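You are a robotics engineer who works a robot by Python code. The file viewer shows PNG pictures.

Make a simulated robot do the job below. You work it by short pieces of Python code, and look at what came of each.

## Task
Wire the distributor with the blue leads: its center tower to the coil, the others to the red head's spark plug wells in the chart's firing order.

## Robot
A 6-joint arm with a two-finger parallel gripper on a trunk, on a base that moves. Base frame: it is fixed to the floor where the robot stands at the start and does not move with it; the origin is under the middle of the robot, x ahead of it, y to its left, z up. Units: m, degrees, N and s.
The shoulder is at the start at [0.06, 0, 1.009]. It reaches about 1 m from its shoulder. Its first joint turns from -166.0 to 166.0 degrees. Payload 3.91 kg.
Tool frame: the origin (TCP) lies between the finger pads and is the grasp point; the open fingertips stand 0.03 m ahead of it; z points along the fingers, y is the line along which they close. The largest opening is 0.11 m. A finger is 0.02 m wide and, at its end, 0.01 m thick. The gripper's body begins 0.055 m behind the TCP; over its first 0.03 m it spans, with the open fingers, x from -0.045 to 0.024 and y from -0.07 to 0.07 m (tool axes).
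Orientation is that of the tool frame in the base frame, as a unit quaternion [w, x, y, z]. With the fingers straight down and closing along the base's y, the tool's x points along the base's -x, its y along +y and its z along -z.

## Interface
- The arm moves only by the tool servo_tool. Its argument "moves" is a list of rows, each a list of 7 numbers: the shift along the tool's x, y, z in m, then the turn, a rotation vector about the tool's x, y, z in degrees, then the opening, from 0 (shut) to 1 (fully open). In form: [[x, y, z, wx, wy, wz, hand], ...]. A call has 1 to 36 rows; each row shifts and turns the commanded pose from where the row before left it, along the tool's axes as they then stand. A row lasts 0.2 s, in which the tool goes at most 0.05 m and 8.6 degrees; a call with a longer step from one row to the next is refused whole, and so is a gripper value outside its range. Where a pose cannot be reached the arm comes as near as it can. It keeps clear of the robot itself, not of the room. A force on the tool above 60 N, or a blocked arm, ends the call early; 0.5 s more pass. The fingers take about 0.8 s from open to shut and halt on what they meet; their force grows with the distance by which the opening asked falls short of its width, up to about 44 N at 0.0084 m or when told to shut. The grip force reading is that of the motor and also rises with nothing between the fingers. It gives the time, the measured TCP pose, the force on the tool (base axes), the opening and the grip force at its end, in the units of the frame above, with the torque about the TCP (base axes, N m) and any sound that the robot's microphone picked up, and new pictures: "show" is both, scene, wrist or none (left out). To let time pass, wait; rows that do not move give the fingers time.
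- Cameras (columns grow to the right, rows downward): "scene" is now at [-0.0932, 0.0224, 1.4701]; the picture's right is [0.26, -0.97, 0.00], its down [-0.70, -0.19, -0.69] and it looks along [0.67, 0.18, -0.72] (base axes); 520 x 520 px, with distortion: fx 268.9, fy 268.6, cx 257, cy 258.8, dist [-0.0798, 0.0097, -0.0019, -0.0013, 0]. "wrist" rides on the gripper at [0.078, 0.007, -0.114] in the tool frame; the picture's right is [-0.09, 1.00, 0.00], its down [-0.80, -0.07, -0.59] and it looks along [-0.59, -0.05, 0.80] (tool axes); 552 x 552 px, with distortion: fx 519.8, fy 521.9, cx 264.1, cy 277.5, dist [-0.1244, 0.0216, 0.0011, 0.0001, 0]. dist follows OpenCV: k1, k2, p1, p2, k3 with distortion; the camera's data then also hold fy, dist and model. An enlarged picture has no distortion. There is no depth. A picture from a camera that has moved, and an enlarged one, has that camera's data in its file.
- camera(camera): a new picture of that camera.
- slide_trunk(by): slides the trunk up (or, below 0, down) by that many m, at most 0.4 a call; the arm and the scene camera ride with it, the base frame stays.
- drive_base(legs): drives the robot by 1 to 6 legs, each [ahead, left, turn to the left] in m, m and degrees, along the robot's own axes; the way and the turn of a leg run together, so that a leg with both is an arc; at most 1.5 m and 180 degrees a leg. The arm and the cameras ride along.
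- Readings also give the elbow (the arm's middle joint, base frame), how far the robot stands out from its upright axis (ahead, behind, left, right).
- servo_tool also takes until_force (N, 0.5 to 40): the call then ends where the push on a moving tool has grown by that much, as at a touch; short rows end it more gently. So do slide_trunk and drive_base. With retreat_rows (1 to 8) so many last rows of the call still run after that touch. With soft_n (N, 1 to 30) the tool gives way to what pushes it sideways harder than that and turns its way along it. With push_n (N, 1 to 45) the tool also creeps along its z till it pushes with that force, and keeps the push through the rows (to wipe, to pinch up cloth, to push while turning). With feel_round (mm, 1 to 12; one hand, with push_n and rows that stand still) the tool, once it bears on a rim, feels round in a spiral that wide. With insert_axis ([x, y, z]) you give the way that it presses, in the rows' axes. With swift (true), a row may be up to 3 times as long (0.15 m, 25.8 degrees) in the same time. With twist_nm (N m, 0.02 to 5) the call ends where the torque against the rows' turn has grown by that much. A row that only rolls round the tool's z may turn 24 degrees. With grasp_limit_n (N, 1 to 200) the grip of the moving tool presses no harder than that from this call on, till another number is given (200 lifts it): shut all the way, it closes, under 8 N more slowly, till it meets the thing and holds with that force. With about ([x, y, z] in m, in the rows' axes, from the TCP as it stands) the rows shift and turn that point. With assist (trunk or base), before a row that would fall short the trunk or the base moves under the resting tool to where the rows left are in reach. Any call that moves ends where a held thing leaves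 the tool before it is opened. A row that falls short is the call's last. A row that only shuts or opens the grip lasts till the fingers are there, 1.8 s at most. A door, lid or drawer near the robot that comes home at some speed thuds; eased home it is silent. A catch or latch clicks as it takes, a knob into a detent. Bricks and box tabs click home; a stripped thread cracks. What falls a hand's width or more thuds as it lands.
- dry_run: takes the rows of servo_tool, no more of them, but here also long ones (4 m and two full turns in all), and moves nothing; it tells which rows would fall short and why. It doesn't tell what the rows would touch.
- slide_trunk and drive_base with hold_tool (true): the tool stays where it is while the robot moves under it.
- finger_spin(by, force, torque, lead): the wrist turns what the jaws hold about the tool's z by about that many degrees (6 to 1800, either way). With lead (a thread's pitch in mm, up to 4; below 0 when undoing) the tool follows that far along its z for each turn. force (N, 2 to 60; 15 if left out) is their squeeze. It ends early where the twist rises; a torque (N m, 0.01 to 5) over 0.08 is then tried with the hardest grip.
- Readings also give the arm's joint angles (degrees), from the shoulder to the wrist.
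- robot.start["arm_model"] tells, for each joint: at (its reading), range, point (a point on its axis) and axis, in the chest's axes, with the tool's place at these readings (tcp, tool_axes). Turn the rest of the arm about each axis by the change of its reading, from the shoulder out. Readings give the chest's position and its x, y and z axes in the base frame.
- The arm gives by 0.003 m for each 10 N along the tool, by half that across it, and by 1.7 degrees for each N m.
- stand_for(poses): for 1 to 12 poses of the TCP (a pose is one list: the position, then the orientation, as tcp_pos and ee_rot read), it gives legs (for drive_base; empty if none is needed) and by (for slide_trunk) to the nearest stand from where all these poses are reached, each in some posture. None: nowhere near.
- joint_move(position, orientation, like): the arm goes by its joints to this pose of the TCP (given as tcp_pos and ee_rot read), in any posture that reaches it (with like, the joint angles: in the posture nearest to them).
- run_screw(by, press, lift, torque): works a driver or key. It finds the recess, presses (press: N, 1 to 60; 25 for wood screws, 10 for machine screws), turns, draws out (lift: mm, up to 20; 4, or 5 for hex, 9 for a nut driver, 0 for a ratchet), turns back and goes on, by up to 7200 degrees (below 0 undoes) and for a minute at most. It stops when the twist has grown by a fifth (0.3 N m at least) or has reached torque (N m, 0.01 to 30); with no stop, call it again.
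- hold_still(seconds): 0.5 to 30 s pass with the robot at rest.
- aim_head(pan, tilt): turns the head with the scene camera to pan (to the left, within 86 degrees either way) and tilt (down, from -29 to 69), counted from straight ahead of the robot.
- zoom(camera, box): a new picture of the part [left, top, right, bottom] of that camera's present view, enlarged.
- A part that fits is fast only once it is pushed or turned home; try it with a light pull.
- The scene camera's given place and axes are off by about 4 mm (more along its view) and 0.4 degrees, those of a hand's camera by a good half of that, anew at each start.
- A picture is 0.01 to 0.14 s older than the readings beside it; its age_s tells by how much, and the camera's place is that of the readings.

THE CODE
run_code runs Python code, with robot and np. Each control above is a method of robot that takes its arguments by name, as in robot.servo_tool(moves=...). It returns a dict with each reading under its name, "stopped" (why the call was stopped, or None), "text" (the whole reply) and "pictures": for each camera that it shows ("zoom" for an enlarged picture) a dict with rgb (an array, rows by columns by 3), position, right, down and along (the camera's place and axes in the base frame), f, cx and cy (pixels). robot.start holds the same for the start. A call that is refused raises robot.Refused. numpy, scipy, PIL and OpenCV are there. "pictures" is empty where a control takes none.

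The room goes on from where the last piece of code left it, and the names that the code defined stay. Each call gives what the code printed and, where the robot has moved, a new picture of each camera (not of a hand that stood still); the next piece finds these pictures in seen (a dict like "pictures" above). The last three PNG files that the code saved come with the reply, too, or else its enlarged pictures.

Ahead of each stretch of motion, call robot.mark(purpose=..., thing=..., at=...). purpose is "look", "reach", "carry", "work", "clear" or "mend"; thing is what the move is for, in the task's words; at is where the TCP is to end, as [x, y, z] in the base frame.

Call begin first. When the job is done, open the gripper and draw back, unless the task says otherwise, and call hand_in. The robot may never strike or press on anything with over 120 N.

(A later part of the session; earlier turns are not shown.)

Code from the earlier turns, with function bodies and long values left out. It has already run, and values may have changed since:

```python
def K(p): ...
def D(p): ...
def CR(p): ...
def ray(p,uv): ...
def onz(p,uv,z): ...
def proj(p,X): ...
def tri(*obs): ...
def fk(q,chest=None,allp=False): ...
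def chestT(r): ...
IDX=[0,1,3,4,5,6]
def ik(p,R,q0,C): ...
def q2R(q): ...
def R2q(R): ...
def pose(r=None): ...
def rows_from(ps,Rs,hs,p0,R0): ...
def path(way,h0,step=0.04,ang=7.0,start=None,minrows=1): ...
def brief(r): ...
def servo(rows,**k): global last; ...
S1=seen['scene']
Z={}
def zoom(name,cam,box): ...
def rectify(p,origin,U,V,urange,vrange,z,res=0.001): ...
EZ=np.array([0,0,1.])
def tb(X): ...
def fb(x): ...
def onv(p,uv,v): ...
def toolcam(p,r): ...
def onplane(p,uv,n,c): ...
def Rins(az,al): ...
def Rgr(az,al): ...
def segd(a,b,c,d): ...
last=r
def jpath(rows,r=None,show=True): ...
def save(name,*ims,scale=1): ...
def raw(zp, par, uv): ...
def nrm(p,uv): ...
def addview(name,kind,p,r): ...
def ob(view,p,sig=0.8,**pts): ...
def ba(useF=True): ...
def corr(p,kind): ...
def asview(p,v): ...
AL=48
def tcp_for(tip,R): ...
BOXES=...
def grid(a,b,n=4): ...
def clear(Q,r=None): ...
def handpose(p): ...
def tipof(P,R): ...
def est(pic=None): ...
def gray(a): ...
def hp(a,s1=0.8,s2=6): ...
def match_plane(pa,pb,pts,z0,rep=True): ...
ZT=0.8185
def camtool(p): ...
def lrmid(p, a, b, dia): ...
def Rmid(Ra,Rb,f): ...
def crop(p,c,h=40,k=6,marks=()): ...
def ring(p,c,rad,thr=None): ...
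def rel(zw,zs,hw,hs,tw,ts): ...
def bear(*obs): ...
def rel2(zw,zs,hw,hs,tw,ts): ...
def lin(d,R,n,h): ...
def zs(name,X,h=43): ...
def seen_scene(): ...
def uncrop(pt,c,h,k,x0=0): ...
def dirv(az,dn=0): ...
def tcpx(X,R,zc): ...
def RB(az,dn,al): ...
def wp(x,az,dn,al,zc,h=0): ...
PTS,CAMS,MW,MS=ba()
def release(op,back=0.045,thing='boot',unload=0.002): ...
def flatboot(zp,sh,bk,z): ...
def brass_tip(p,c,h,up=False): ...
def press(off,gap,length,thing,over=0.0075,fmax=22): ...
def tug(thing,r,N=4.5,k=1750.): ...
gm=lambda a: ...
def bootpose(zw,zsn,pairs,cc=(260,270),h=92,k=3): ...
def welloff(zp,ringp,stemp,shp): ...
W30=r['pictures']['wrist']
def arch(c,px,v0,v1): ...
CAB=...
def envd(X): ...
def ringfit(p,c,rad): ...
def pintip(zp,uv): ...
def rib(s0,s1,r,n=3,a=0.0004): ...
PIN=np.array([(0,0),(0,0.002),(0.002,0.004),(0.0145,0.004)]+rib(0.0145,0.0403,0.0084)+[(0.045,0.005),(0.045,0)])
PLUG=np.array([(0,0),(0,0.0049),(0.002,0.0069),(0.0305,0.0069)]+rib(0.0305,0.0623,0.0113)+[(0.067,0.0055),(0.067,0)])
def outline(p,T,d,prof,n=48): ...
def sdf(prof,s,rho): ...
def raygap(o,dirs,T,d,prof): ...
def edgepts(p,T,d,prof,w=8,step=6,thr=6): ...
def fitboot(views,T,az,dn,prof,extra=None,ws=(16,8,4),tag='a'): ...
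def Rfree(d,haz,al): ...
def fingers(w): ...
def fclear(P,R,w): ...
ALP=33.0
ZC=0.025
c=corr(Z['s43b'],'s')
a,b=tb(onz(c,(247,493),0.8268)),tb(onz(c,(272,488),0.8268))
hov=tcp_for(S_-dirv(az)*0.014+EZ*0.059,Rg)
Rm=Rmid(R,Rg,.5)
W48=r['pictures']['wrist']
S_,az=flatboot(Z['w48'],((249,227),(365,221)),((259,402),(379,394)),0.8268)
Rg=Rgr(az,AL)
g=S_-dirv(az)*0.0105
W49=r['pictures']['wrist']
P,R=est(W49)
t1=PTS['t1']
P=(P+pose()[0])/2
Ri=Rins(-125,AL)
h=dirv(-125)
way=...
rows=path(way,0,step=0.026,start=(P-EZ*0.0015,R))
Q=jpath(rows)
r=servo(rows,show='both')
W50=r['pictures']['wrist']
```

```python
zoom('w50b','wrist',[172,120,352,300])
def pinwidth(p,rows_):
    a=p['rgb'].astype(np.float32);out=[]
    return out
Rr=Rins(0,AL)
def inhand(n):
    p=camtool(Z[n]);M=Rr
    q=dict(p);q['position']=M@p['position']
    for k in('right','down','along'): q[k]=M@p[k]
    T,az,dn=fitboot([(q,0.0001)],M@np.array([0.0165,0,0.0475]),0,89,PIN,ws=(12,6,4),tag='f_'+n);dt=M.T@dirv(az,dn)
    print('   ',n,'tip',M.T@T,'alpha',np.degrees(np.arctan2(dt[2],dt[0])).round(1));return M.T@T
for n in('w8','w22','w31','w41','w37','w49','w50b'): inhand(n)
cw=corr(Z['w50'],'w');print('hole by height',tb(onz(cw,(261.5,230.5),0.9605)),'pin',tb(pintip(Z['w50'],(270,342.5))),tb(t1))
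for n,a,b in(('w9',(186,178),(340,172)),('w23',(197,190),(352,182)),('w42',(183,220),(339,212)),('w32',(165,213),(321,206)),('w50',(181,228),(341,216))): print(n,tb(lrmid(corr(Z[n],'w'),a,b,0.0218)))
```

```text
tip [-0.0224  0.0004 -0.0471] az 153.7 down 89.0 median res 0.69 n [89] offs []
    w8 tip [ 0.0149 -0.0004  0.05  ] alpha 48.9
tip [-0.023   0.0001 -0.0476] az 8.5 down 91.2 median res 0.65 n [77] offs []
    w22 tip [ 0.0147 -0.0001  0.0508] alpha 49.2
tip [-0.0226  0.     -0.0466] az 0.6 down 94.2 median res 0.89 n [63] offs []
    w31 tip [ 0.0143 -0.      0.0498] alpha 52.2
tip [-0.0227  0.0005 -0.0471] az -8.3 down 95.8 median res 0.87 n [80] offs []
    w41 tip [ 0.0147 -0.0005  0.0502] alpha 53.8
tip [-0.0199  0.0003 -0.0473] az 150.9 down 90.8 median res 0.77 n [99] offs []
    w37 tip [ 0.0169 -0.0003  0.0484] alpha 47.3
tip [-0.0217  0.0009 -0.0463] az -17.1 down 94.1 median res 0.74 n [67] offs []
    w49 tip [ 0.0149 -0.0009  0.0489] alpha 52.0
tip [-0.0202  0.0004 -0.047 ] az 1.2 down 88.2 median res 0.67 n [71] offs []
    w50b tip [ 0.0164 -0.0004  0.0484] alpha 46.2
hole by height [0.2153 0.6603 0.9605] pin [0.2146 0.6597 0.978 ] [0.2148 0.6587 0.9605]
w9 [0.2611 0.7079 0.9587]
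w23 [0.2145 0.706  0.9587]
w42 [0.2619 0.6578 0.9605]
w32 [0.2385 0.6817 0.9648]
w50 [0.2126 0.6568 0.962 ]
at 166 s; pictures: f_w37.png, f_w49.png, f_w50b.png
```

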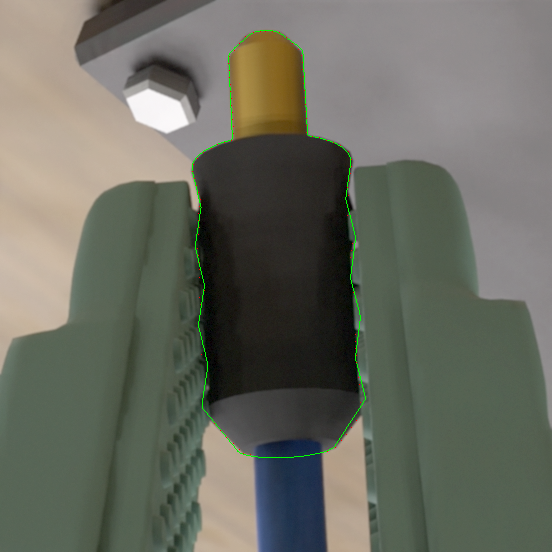

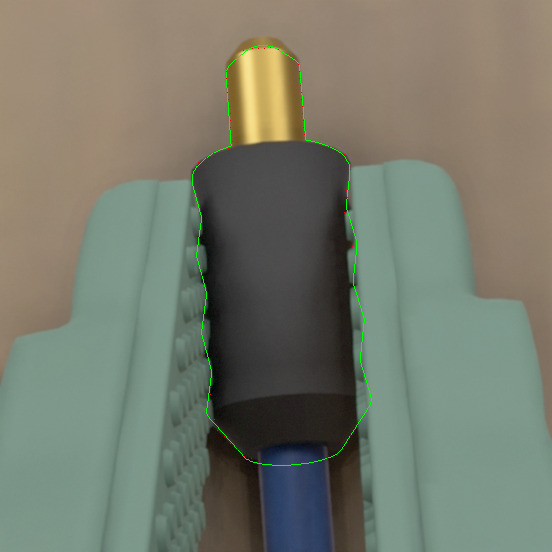

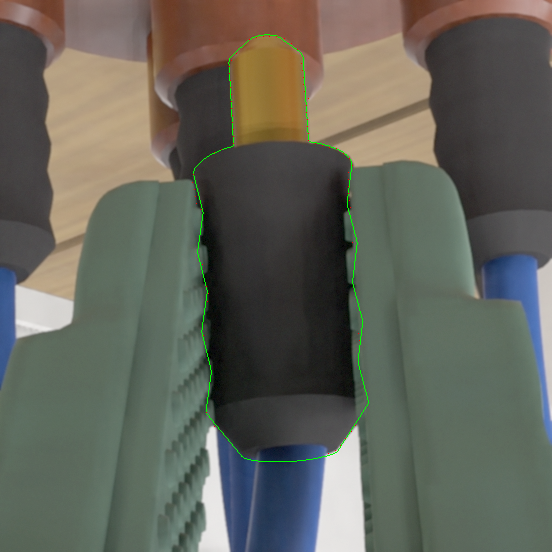

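```python
r=press((0.0012,0.0012),0.0185,0.0145,'the pin boot into the white tower')
if 'snap' in r['text']: r=tug('the boot in the white tower',r,N=4.5,k=2050.)
zoom('w51','wrist',[152,60,372,280]);zoom('s51','scene',[380,230,470,320])
```

```text
t 170.1 stopped: None | tcp [0.6569, 0.1453, 0.994] q [0.365, 0.043, 0.93, -0.018] F [-3.0, 1.0, 19.6] M [0.0, -0.39, 0.0] w 0.0144 g 44.4 
   J [-66.1, 39.5, 0.0, 91.6, -64.2, 22.9, 85.9] chest [0.0003, 0.0011, 1.0095]
   >> joints allow a turn about the tool's z of: [90.0, -260.0]
   >> heard: snap
tip by cam [0.2157 0.6592 0.9713] by reading [0.2145 0.6582 0.972 ] rot diff [ 0.05  0.06 -0.05]
t 171.8 stopped: None | tcp [0.6579, 0.1464, 0.9932] q [0.354, 0.042, 0.934, -0.017] F [-2.0, 2.9, -4.8] M [0.12, 0.1, 0.07] w 0.0144 g 44.0 
   J [-66.5, 39.2, 0.0, 90.5, -58.5, 24.0, 80.6] chest [0.0018, 0.0022, 1.0085]
   >> mean force: [-2.64, 1.94, -4.05]
   >> joints allow a turn about the tool's z of: [90.0, -250.0]
tip by cam [0.2147 0.6592 0.9713] by reading [0.2137 0.6592 0.9707] rot diff [-0.18 -0.01 -0.01]
at 172 s; pictures: scene, wrist, 224_zoom.png, 225_zoom.png
```

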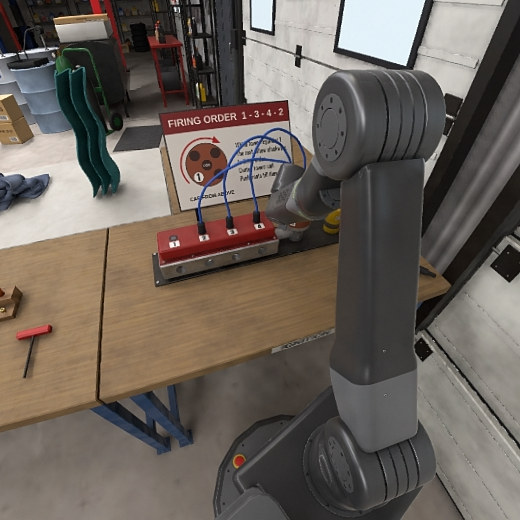

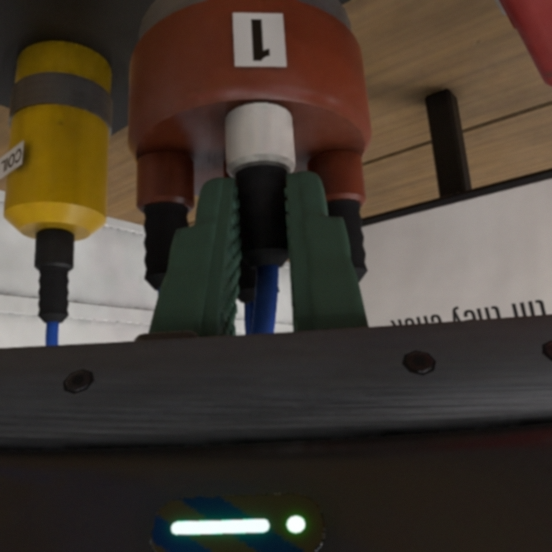

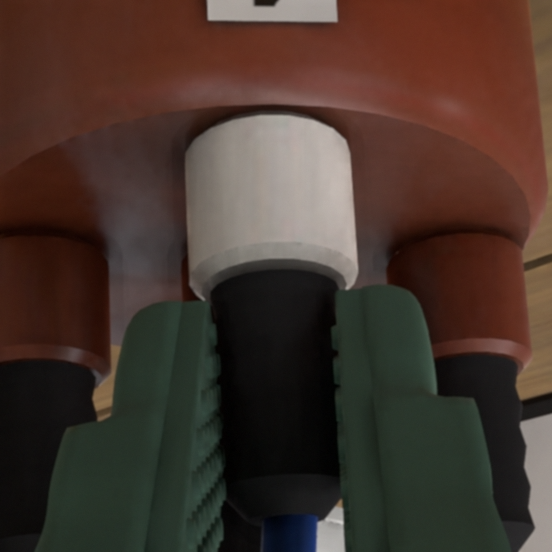

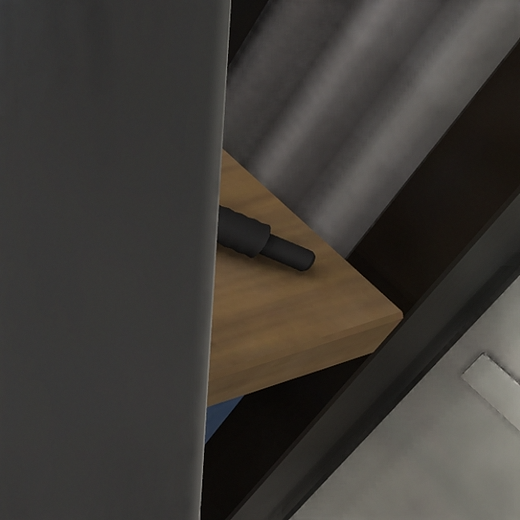

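```python
c=corr(Z['s51'],'s');a,b=tb(onz(c,(306,260),.8255)),tb(onz(c,(262,240),.8303));azb=np.degrees(np.arctan2(*(a-b)[[1,0]]));print(a,b,azb,np.linalg.norm(a-b))
print('corner',tb(onz(c,(402,317),ZT)),'edge',tb(onz(c,(224,150),ZT)))
c1=asview(S1,'S1')
for uv in [(352,318),(365,322),(360,368),(366,372),(420,470),(440,515)]: print(uv,tb(onz(c1,uv,0)))
cz=asview(Z['leads'],'S1');save('a',gm(S1['rgb'][180:520,300:520]),scale=3)
```

```text
[0.601  0.3634 0.8255] [0.5821 0.3823 0.8303] -45.00622929207036 0.027120553430083832
corner [0.6292 0.3135 0.8185] edge [0.631  0.4612 0.8185]
(352, 318) [0.7642 0.6376 0.    ]
(365, 322) [0.8304 0.5883 0.    ]
(360, 368) [0.6514 0.3327 0.    ]
(366, 372) [0.6726 0.3027 0.    ]
(420, 470) [ 0.6857 -0.1842  0.    ]
(440, 515) [ 0.6719 -0.3544  0.    ]
at 172 s; pictures: a.png
```

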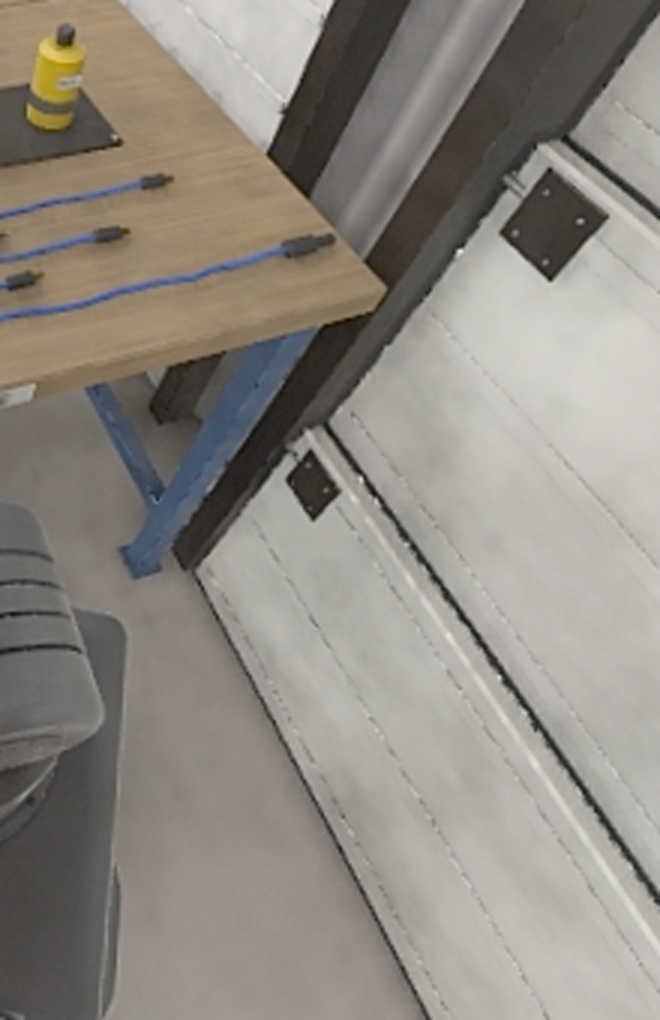

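```python
BOXES['door']=((0.645,-0.5,0),(0.9,0.42,2));BOXES['door2']=((0.70,0.42,0),(0.9,1.5,2));BOXES['table']=((-0.9,0.312,0.7),(0.632,1.3,ZT))
r=release(0.21,back=0.05,thing='boot in the white tower');P,R=est(r['pictures']['wrist'])
azb=-42;Rg=Rgr(azb,26);X=fb(b)-dirv(azb,9)*0.017;xb=tb(X);print(xb)
Rm=Rmid(R,Rg,.4);Rn=Rmid(R,Rg,.9)
rows=path([(tcp_for(fb((0.25,0.48,1.035)),Rm),Rm,.3),(tcp_for(fb((0.48,0.385,0.97)),Rn),Rn,.35),(tcp_for(X-dirv(azb)*0.004+EZ*0.07,Rg),Rg,.35)],.21,step=0.045,start=(P,R));Q=jpath(rows);clear(Q)
clear(jpath(path([(tcpx(X,Rg,ZC),Rg,.3)],.3,start=(P,R)),show=False)[-1:])
```

```text
t 173.5 stopped: None | tcp [0.6261, 0.147, 1.0306] q [0.359, 0.042, 0.932, -0.016] F [0.2, -0.7, 0.3] M [-0.02, 0.0, 0.01] w 0.0236 g 0.1 
   J [-68.8, 33.0, 0.0, 93.8, -55.1, 26.9, 78.3] chest [0.0015, 0.0018, 1.0085]
   >> joints allow a turn about the tool's z of: [90.0, -250.0]
tip by cam [0.1978 0.6322 1.0082] by reading [0.1973 0.6322 1.0084] rot diff [-0.1  -0.06 -0.1 ]
[0.5696 0.3935 0.833 ]
rows 17 Jmin [-69.  20.  66. -44.  29. -74.   0.] Jmax [-31.3   52.98  95.97 -10.92  66.01  62.12   0.  ] end [-31.  53.  66. -29.  65. -74.   0.] max step [ 3.  6.  5. 10.  4. 15.  0.]
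clearance [('cam', 'door', 0.037), ('body', 'door', 0.057), ('body', 'a2', 0.068), ('body', 'a4', 0.082), ('flange', 'door', 0.086)]
clearance [('cam', 'door', 0.033), ('body', 'door', 0.051), ('body', 'table', 0.076), ('flange', 'door', 0.081), ('body', 'door2', 0.091)]
at 173 s; pictures: scene, wrist
```

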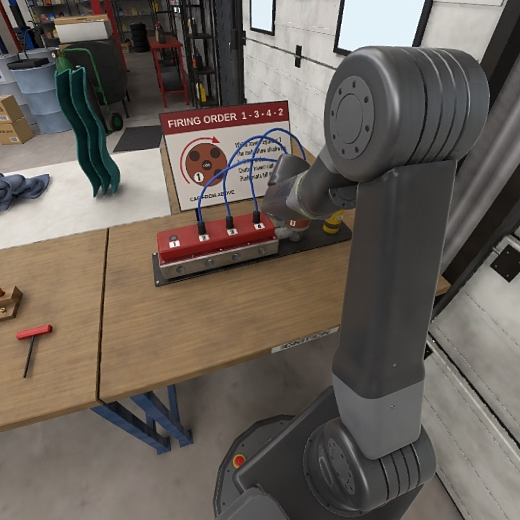

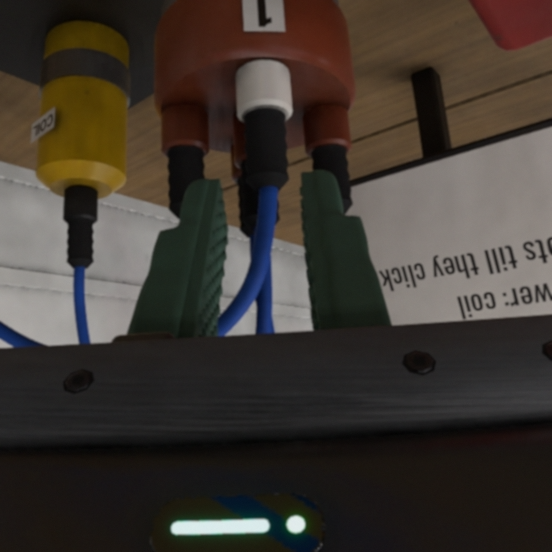

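```python
robot.mark(purpose='reach',thing='plug boot of the lead for cylinder 1',at=[float(x) for x in tcpx(X,Rg,ZC)])
r=servo(rows,show='both');W52=r['pictures']['wrist'];est(W52)
uv=proj(corr(W52,'w'),fb(b));zoom('w52','wrist',[int(uv[0]-100),int(uv[1]-100),int(uv[0]+100),int(uv[1]+100)])
zoom('s52','scene',[170,100,400,330])
T,az,dn=fitboot([(corr(Z['w52'],'w'),0.0001)],fb(b)+dirv(azb,9)*0.0305,azb,9,PLUG,ws=(40,24,12,6,4))
save('b',Z['s52']['rgb'])
```

```text
t 177.9 stopped: None | tcp [0.6313, -0.2776, 0.9301] q [-0.176, -0.614, 0.757, -0.139] F [0.0, -0.1, 0.3] M [-0.01, 0.0, 0.01] w 0.0386 g 0.1 
   J [-31.6, 53.0, 0.0, 66.2, -28.7, 65.5, -73.7] chest [0.0015, -0.0005, 1.0094]
   >> joints allow a turn about the tool's z of: [240.0, -90.0]
tip by cam [0.5649 0.3994 0.902 ] by reading [0.5657 0.399  0.9031] rot diff [ 0.04 -0.1   0.05]
tip [0.6015 0.3615 0.8224] az -46.1 down 7.5 median res 0.84 n [186] offs []
at 178 s; pictures: scene, wrist, a.png, b.png
```

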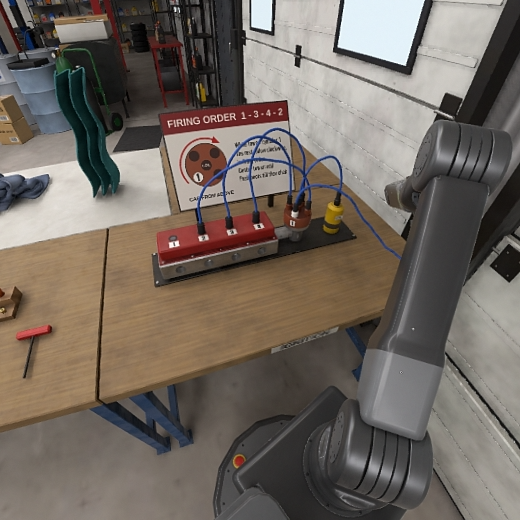

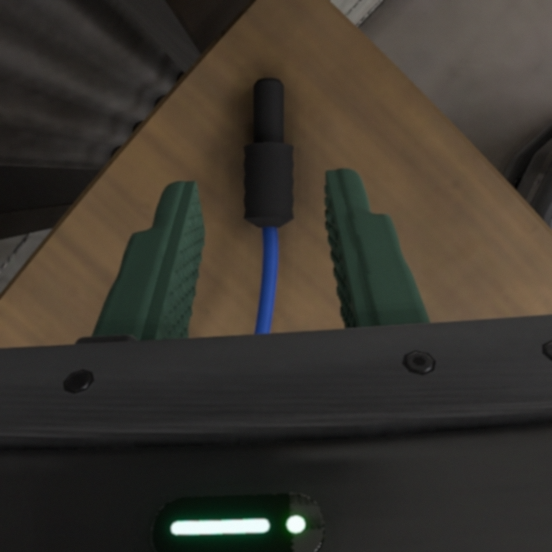

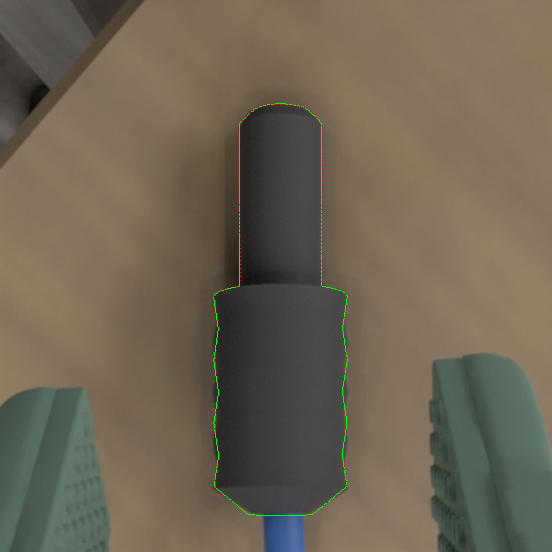

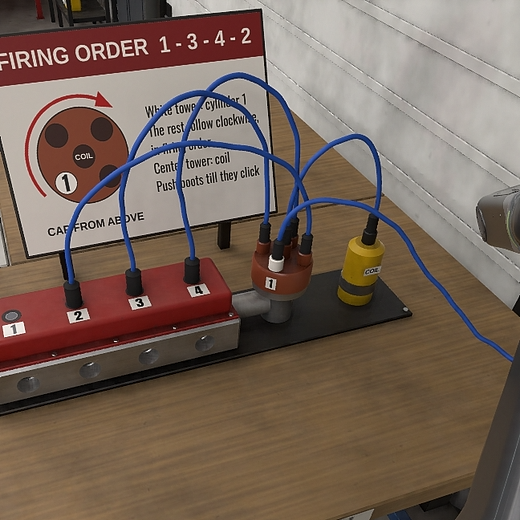

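```python
P,R=est(W52);sh=T-dirv(az,dn)*0.0305;cw=corr(Z['w52'],'w');sh=onz(cw,proj(cw,sh),0.8298);d=dirv(az,8.5);X=sh-d*0.017;print(tb(X));azg=az
Rg=Rgr(az,25)
rows=path([(tcpx(X+EZ*0.03,Rg,0.024),Rg,.32),(tcpx(X,Rg,0.024),Rg,.32)],.35,step=0.022,start=(P,R));clear(jpath(rows))
r=servo(rows+[[0,0,0,0,0,0,.32],[0,0,0,0,0,0,0]],show='both');W53=r['pictures']['wrist'];P,R=est(W53)
zoom('w53','wrist',[140,45,390,295])
T,az,dn=fitboot([(corr(Z['w53'],'w'),0.0001)],sh+d*0.0305,az,8.5,PLUG,ws=(16,8,4))
dt=R.T@dirv(az,dn);print('tip in tool',R.T@(T-P),'alpha',np.degrees(np.arctan2(dt[2],dt[0])),'skew',np.degrees(dt[1]))
w1=tb(PTS['w1']);P=(P+pose()[0])/2;xb=tb(X)
way=[wp((xb[0]-0.02,xb[1]+0.012,0.90),-47,18,ALP,ZC),wp((0.42,0.36,0.99),-62,33,ALP,ZC),wp((0.20,0.32,1.02),-92,33,ALP,ZC),wp((-0.02,0.39,1.03),-124,43,ALP,ZC),wp((-0.135,0.54,1.03),-137,64,ALP,ZC),wp((w1[0]-0.003,w1[1]-0.02,1.02),-136,84,ALP,ZC),wp((w1[0],w1[1],0.992),-135,90,ALP,ZC)]
rows=path(way,0,step=0.04,ang=6.5,start=(P,R));Q=jpath(rows);clear(Q);print(Q.round()[::2])
print(robot.dry_run(moves=rows)['text'])
```

```text
tip by cam [0.5649 0.3994 0.902 ] by reading [0.5657 0.399  0.9031] rot diff [ 0.04 -0.1   0.05]
[0.5686 0.3956 0.8323]
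rows 4 Jmin [-31.  55.  66. -29.  60. -72.   0.] Jmax [-30.47  59.51  66.77 -28.3   64.25 -67.61   0.  ] end [-30.  60.  67. -29.  60. -68.   0.] max step [0. 2. 0. 1. 2. 2. 0.]
clearance [('cam', 'door', 0.032), ('body', 'door', 0.044), ('flange', 'door', 0.076), ('body', 'table', 0.077), ('body', 'door2', 0.085)]
t 179.8 stopped: None | tcp [0.6268, -0.289, 0.8537] q [-0.172, -0.587, 0.78, -0.132] F [-0.6, 0.8, 0.3] M [0.03, -0.03, 0.02] w 0.02 g 43.6 
   J [-30.3, 59.4, 0.0, 67.2, -29.3, 59.4, -67.5] chest [0.0017, -0.0005, 1.0094]
   >> mean force: [0.08, -0.19, 0.18]
   >> joints allow a turn about the tool's z of: [240.0, -100.0]
tip by cam [0.5725 0.391  0.8268] by reading [0.5726 0.3893 0.8265] rot diff [-0.04 -0.06  0.08]
tip [0.6022 0.3605 0.8231] az -46.4 down 7.0 median res 0.84 n [145] offs []
tip in tool [ 0.037  -0.0001  0.0515] alpha 32.14312649437679 skew 0.46939127779739576
rows 27 Jmin [-110.    5.   64.  -64.   61.  -76.    0.] Jmax [-29.9   55.49 108.33  -0.02  70.46 113.32   0.  ] end [-108.   55.   65.  -64.   69.  113.    0.] max step [ 8.  6.  6.  8.  4. 14.  0.]
clearance [('cam', 'door', 0.032), ('body', 'door', 0.047), ('flange', 'door', 0.076), ('body', 'cover', 0.086), ('body', 'door2', 0.089)]
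[[ -30.   55.   65.  -22.   63.  -73.    0.]
 [ -30.   48.   65.  -12.   69.  -75.    0.]
 [ -31.   36.   76.   -4.   69.  -70.    0.]
 [ -33.   27.   86.   -0.   67.  -60.    0.]
 [ -40.   18.   96.   -0.   66.  -43.    0.]
 [ -51.   11.  103.   -0.   66.  -22.    0.]
 [ -64.    6.  107.   -1.   65.    2.    0.]
 [ -80.    5.  108.   -4.   62.   29.    0.]
 [ -93.    8.  106.   -8.   61.   56.    0.]
 [-103.   15.  101.  -16.   61.   77.    0.]
 [-107.   25.   92.  -26.   62.   91.    0.]
 [-109.   35.   80.  -36.   67.  101.    0.]
 [-110.   46.   68.  -48.   70.  105.    0.]
 [-108.   55.   65.  -64.   69.  113.    0.]]
every row is in reach
at 180 s; pictures: scene, wrist, a.png
```

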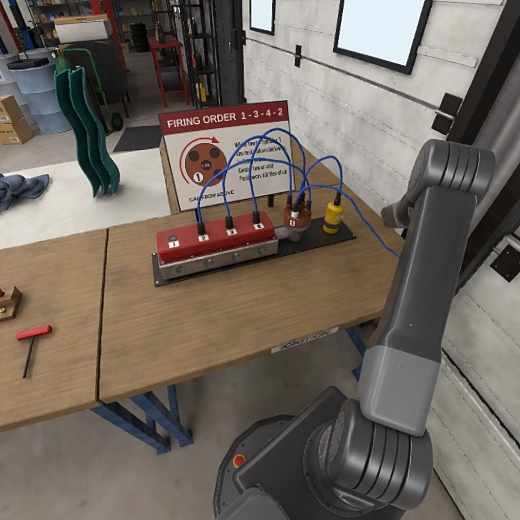

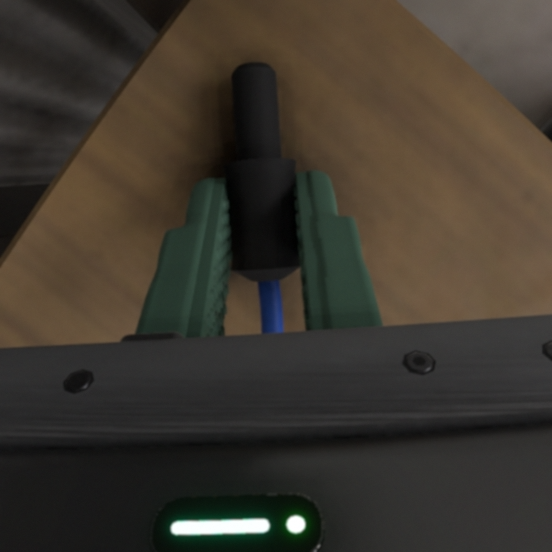

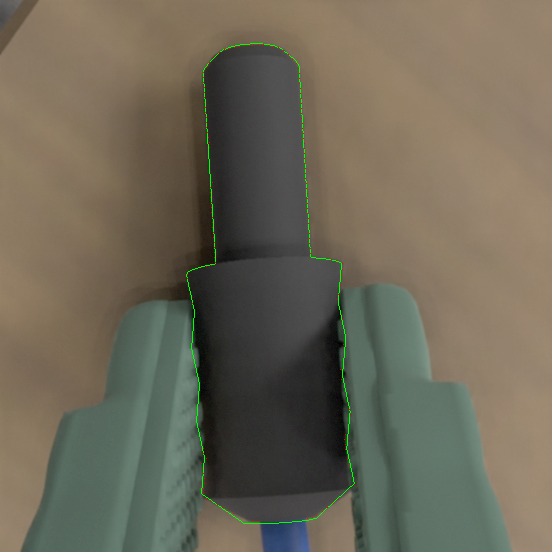

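```python
ZC=0.027;ALP=32.8
way=[wp((xb[0]-0.02,xb[1]+0.012,0.90),-47,18,ALP,ZC),wp((0.42,0.365,0.99),-62,33,ALP,ZC),wp((0.20,0.335,1.02),-92,33,ALP,ZC),wp((-0.02,0.40,1.03),-124,43,ALP,ZC),wp((-0.135,0.54,1.03),-137,64,ALP,ZC),wp((w1[0]-0.001,w1[1]-0.02,1.015),-136,84,ALP,ZC),wp((w1[0],w1[1],0.989),-135,90,ALP,ZC)]
rows=path(way,0,step=0.036,ang=6,start=(P,R));Q=jpath(rows);clear(Q)
clear(jpath(path(way+[wp((w1[0],w1[1],0.943),-135,90,ALP,ZC)],0,start=(P,R)))[-1:])
robot.mark(purpose='carry',thing='plug boot of the lead for cylinder 1, to well 1',at=[float(x) for x in wp((w1[0],w1[1],0.947),-135,90,ALP,ZC)[0]])
r=servo(rows,show='both');W54=r['pictures']['wrist'];est(W54)
zoom('w54','wrist',[160,0,350,190])
```

```text
rows 29 Jmin [-110.    6.   64.  -64.   61.  -76.    0.] Jmax [-29.87  55.63 106.65   0.18  70.09 113.8    0.  ] end [-108.   56.   65.  -64.   69.  114.    0.] max step [ 7.  5.  5.  8.  3. 13.  0.]
clearance [('cam', 'door', 0.032), ('body', 'door', 0.046), ('flange', 'door', 0.076), ('body', 'cover', 0.084), ('body', 'door2', 0.089)]
rows 28 Jmin [-110.    6.   64.  -66.   61.  -77.    0.] Jmax [-29.86  59.04 106.65   0.17  70.02 118.66   0.  ] end [-108.   59.   67.  -66.   66.  119.    0.] max step [ 8.  6.  6.  8.  4. 14.  0.]
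clearance [('body', 'cover', 0.04), ('cam', 'cover', 0.07), ('flange', 'cover', 0.071), ('body', 'head', 0.076), ('cam', 'head', 0.077)]
t 186.7 stopped: None | tcp [0.4818, 0.497, 1.0057] q [0.474, 0.115, 0.871, -0.061] F [0.4, -1.0, 0.4] M [0.01, 0.03, 0.01] w 0.0199 g 43.8 
   J [-108.0, 55.1, 0.0, 65.7, -63.7, 68.1, 113.7] chest [0.0003, 0.0022, 1.0088]
   >> joints allow a turn about the tool's z of: [50.0, -280.0]
tip by cam [-0.1721  0.6852  0.99  ] by reading [-0.1718  0.6836  0.9894] rot diff [-0.01 -0.13  0.05]
at 187 s; pictures: scene, wrist, 238_zoom.png
```

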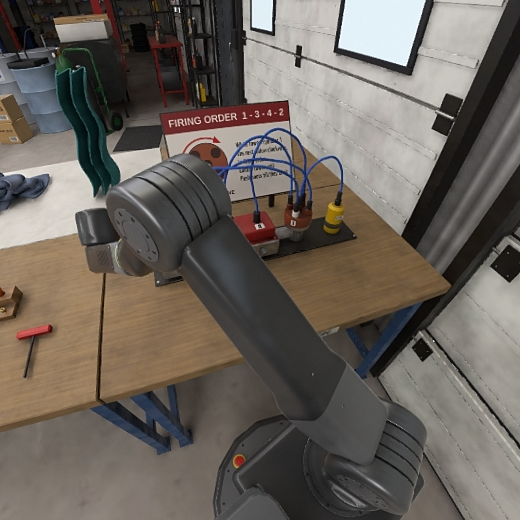

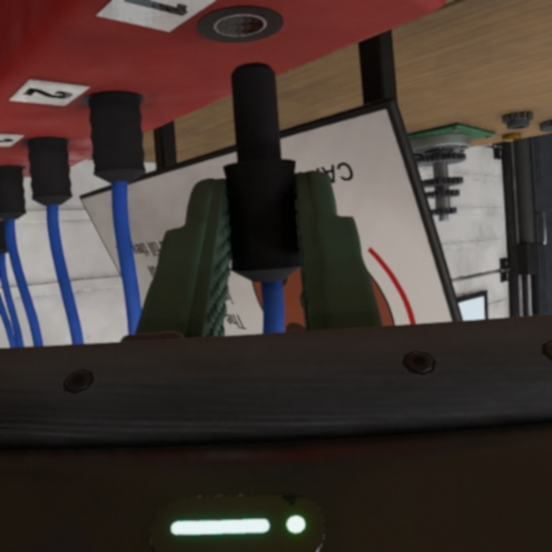

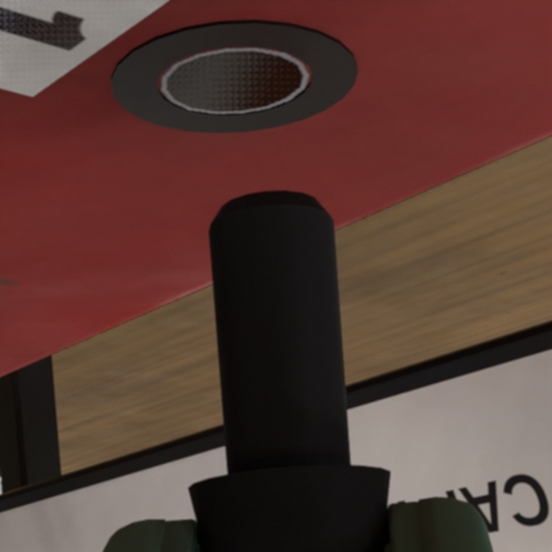

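```python
off=welloff(Z['w54'],((111,85),(358,67)),((209,233),(335,223)),((188,486),(390,474)))
cw=corr(Z['w54'],'w');hw,e=ring(Z['w54'],(235,81),(72,32));print(e,tb(onz(cw,hw,0.933)),w1)
P,R=handpose(W54)
T,az,dn=fitboot([(cw,0.0001)],P+R@np.array([0.037,0,0.0515]),0,89,PLUG,ws=(16,8,4),tag=None)
for n,hw_,T_ in(('w46',(251.9,92.9),fb((-0.0879,0.6801,0.9443))),('w54',hw,T)):
    c,e,o,v=ringfit(Z[n],hw_,(71,31));print(n,'ring radius by height',(0.933-o[2])/v[2],'by size',tb(o+v*0.0079),'minus tip',tb(o+v*0.0079-T_))
```

```text
ring [-0.1744  0.679   0.9347] stem [-0.176   0.6814  0.951 ] shoulder [-0.1741  0.6829  0.978 ] ring-stem [ 0.0016 -0.0024 -0.0163]
((234.20863342285156, 80.58543395996094), (62.42424011230469, 142.29071044921875), 85.89776611328125) [-0.1705  0.6823  0.933 ] [-0.1748  0.6805  0.9329]
tip [-0.1743  0.6827  0.9479] az 39.1 down 90.2 median res 0.37 n [137] offs []
w46 ring radius by height 0.007973037655167131 by size [-0.0853  0.682   0.9336] minus tip [ 0.0026  0.0019 -0.0107]
w54 ring radius by height 0.00799236181472839 by size [-0.1718  0.6811  0.9338] minus tip [ 0.0025 -0.0016 -0.0141]
at 187 s; pictures: none, as the robot has not moved
```

```python
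r=press((0.0009,-0.003),0.0141,0.0305,'the plug boot into well 1',over=0.0078)
if 'snap' in r['text']: r=tug('the boot in well 1',r,N=4.5,k=2050.)
zoom('w55','wrist',[150,70,380,300])
```

```text
t 191.9 stopped: stopped in row 23: the force on the tool changed by as much as was asked; the commanded pose now lies on the row's line, as far along as the tool got | tcp [0.4768, 0.4966, 0.9621] q [0.484, 0.115, 0.865, -0.065] F [-0.4, -1.6, 2.5] M [-0.06, 0.02, -0.05] w 0.0199 g 43.8 
   J [-108.2, 58.4, 0.0, 68.0, -67.0, 66.8, 119.8] chest [0.0001, 0.0019, 1.0086]
   >> joints allow a turn about the tool's z of: [50.0, -290.0]
   >> heard: snap
   >> stopped in row 23: the force on the tool changed by as much as was asked; the commanded pose now lies on the row's line, as far along as the tool got
tip by cam [-0.1732  0.6821  0.9461] by reading [-0.1735  0.6792  0.9464] rot diff [-0.09 -0.06 -0.11]
t 193.0 stopped: None | tcp [0.4773, 0.4965, 0.9624] q [0.479, 0.117, 0.868, -0.065] F [-1.3, -0.8, -11.3] M [0.02, 0.34, -0.04] w 0.0199 g 44.1 
   J [-108.1, 58.1, 0.0, 68.1, -66.3, 66.5, 119.3] chest [0.0018, 0.0025, 1.0078]
   >> mean force: [-1.59, -1.62, -9.36]
   >> joints allow a turn about the tool's z of: [50.0, -290.0]
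tip by cam [-0.1721  0.6817  0.9465] by reading [-0.1733  0.6794  0.9464] rot diff [ 0.07 -0.02  0.01]
at 193 s; pictures: scene, wrist, 242_zoom.png
```

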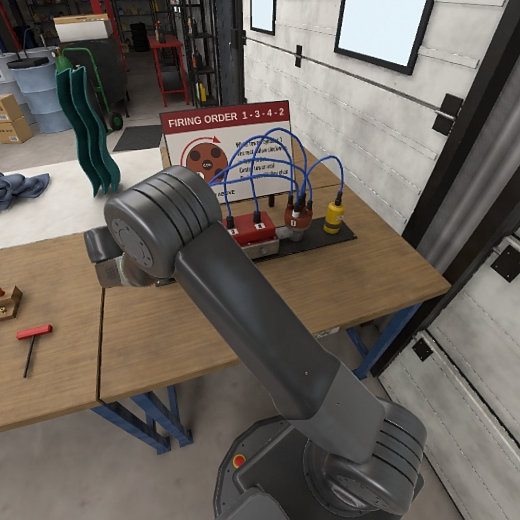

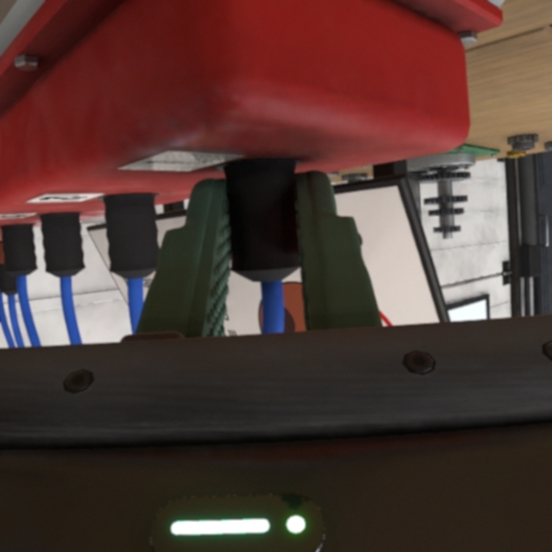

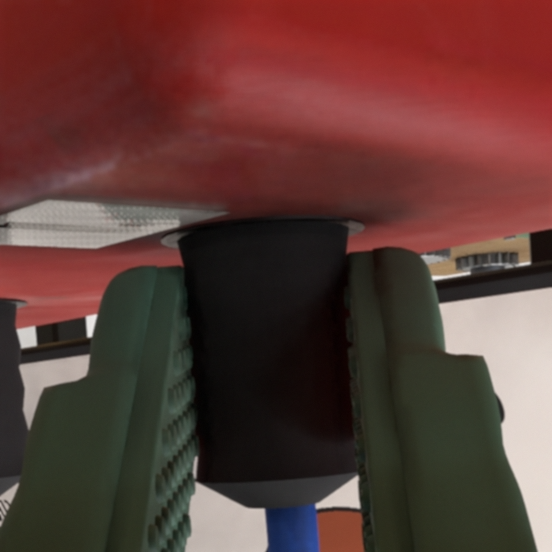

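```python
r=release(0.28,back=0.05,thing='boot in well 1',unload=0.003);P,R=est(r['pictures']['wrist']);Sx=r['pictures']['scene']
Re=Rins(-150,50);Pe=fb((-0.43,0.48,1.08))
rows=path([(P-R[:,2]*0.05+EZ*0.01,R,.5),(Pe,Re,1)],.28,step=0.04,start=(P,R));Q=jpath(rows);clear(Q)
q=np.zeros(7);q[IDX]=Q[-1][:6];Tt,pts=fk(q,chestT(last),True);print(tb(pts[3]),tb(pts[5]),proj(Sx,[pts[3],(pts[3]+pts[1])/2]))
robot.mark(purpose='clear',thing='the wired distributor and head',at=[float(x) for x in Pe])
r=servo(rows,show='both')
zoom('f1','scene',[150,110,360,320]);zoom('f2','scene',[262,160,349,247]);zoom('f3','scene',[160,170,275,285])
```

```text
t 194.8 stopped: None | tcp [0.4394, 0.5078, 0.9875] q [0.483, 0.117, 0.865, -0.064] F [-0.3, -0.4, -0.6] M [0.01, -0.01, 0.0] w 0.031 g 0.0 
   J [-112.2, 55.8, 0.0, 68.4, -64.3, 70.5, 119.1] chest [0.0013, 0.002, 1.0079]
   >> joints allow a turn about the tool's z of: [50.0, -290.0]
tip by cam [-0.2018  0.6527  0.9711] by reading [-0.2019  0.6524  0.9718] rot diff [ 0.07 -0.03  0.06]
rows 8 Jmin [-132.   52.   29.  -62.   74.  114.    0.] Jmax [-114.76   61.63   67.81  -35.53  108.63  117.63    0.  ] end [-132.   62.   29.  -36.  109.  116.    0.] max step [3. 4. 9. 5. 6. 1. 0.]
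clearance [('body', 'cover', 0.121), ('body', 'head', 0.144), ('flange', 'cover', 0.154), ('cam', 'cover', 0.156), ('cam', 'table', 0.159)]
[-0.2537  0.193   1.2561] [-0.5432  0.4131  1.2374] [[ 79.712  322.0732]
 [264.9113 402.3626]]
t 196.9 stopped: None | tcp [0.1976, 0.6114, 1.0831] q [0.331, 0.241, 0.908, -0.09] F [-0.3, -0.6, -0.3] M [0.01, 0.04, 0.0] w 0.1097 g 0.1 
   J [-131.5, 61.1, 0.0, 30.0, -35.4, 108.4, 115.3] chest [-0.0007, 0.0032, 1.0081]
   >> joints allow a turn about the tool's z of: [50.0, -280.0]
at 197 s; pictures: scene, wrist, 246_zoom.png, 247_zoom.png, 248_zoom.png
```

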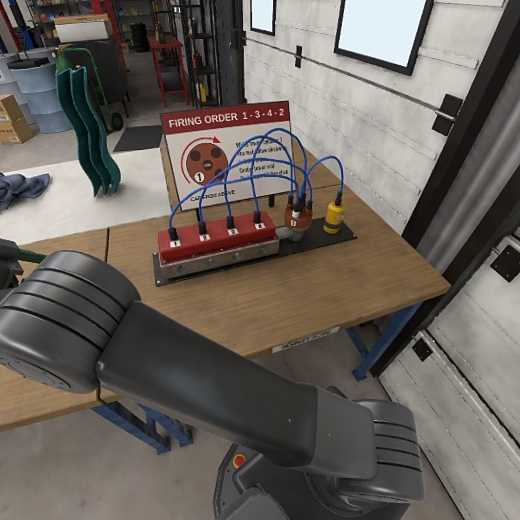

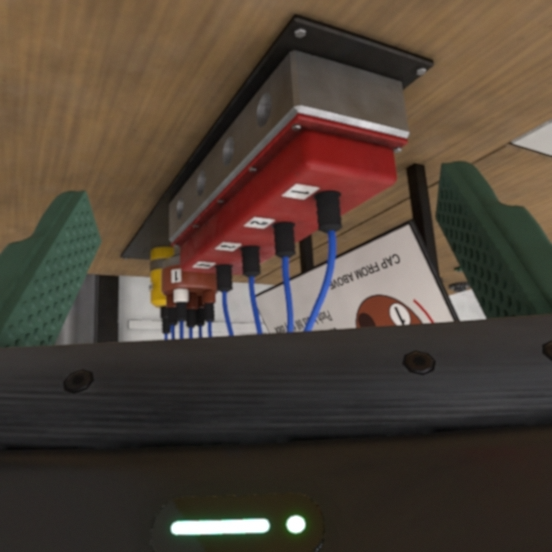

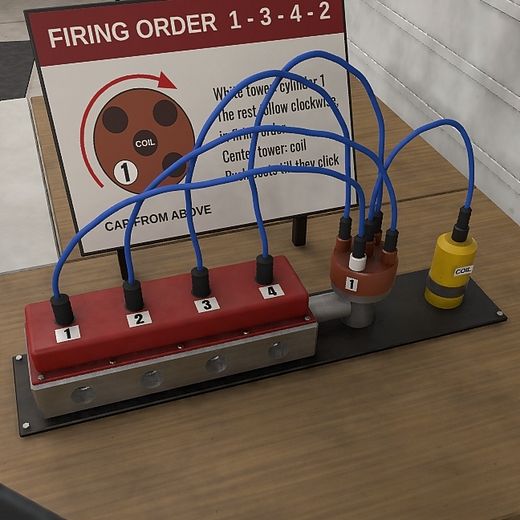

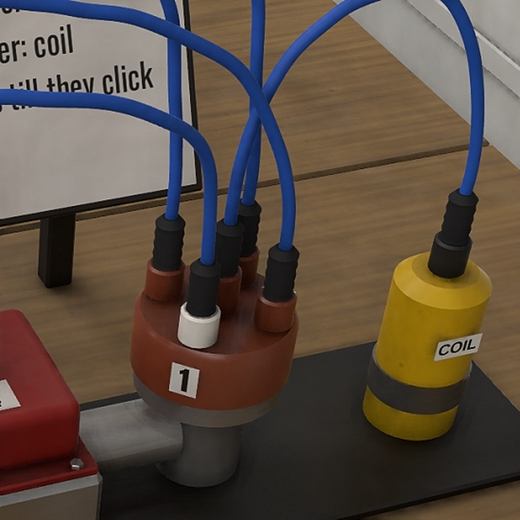

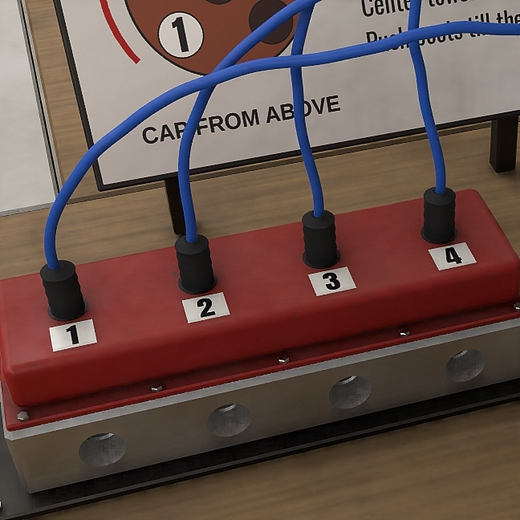

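Request:
hand_in()

```text
Handed in.
```

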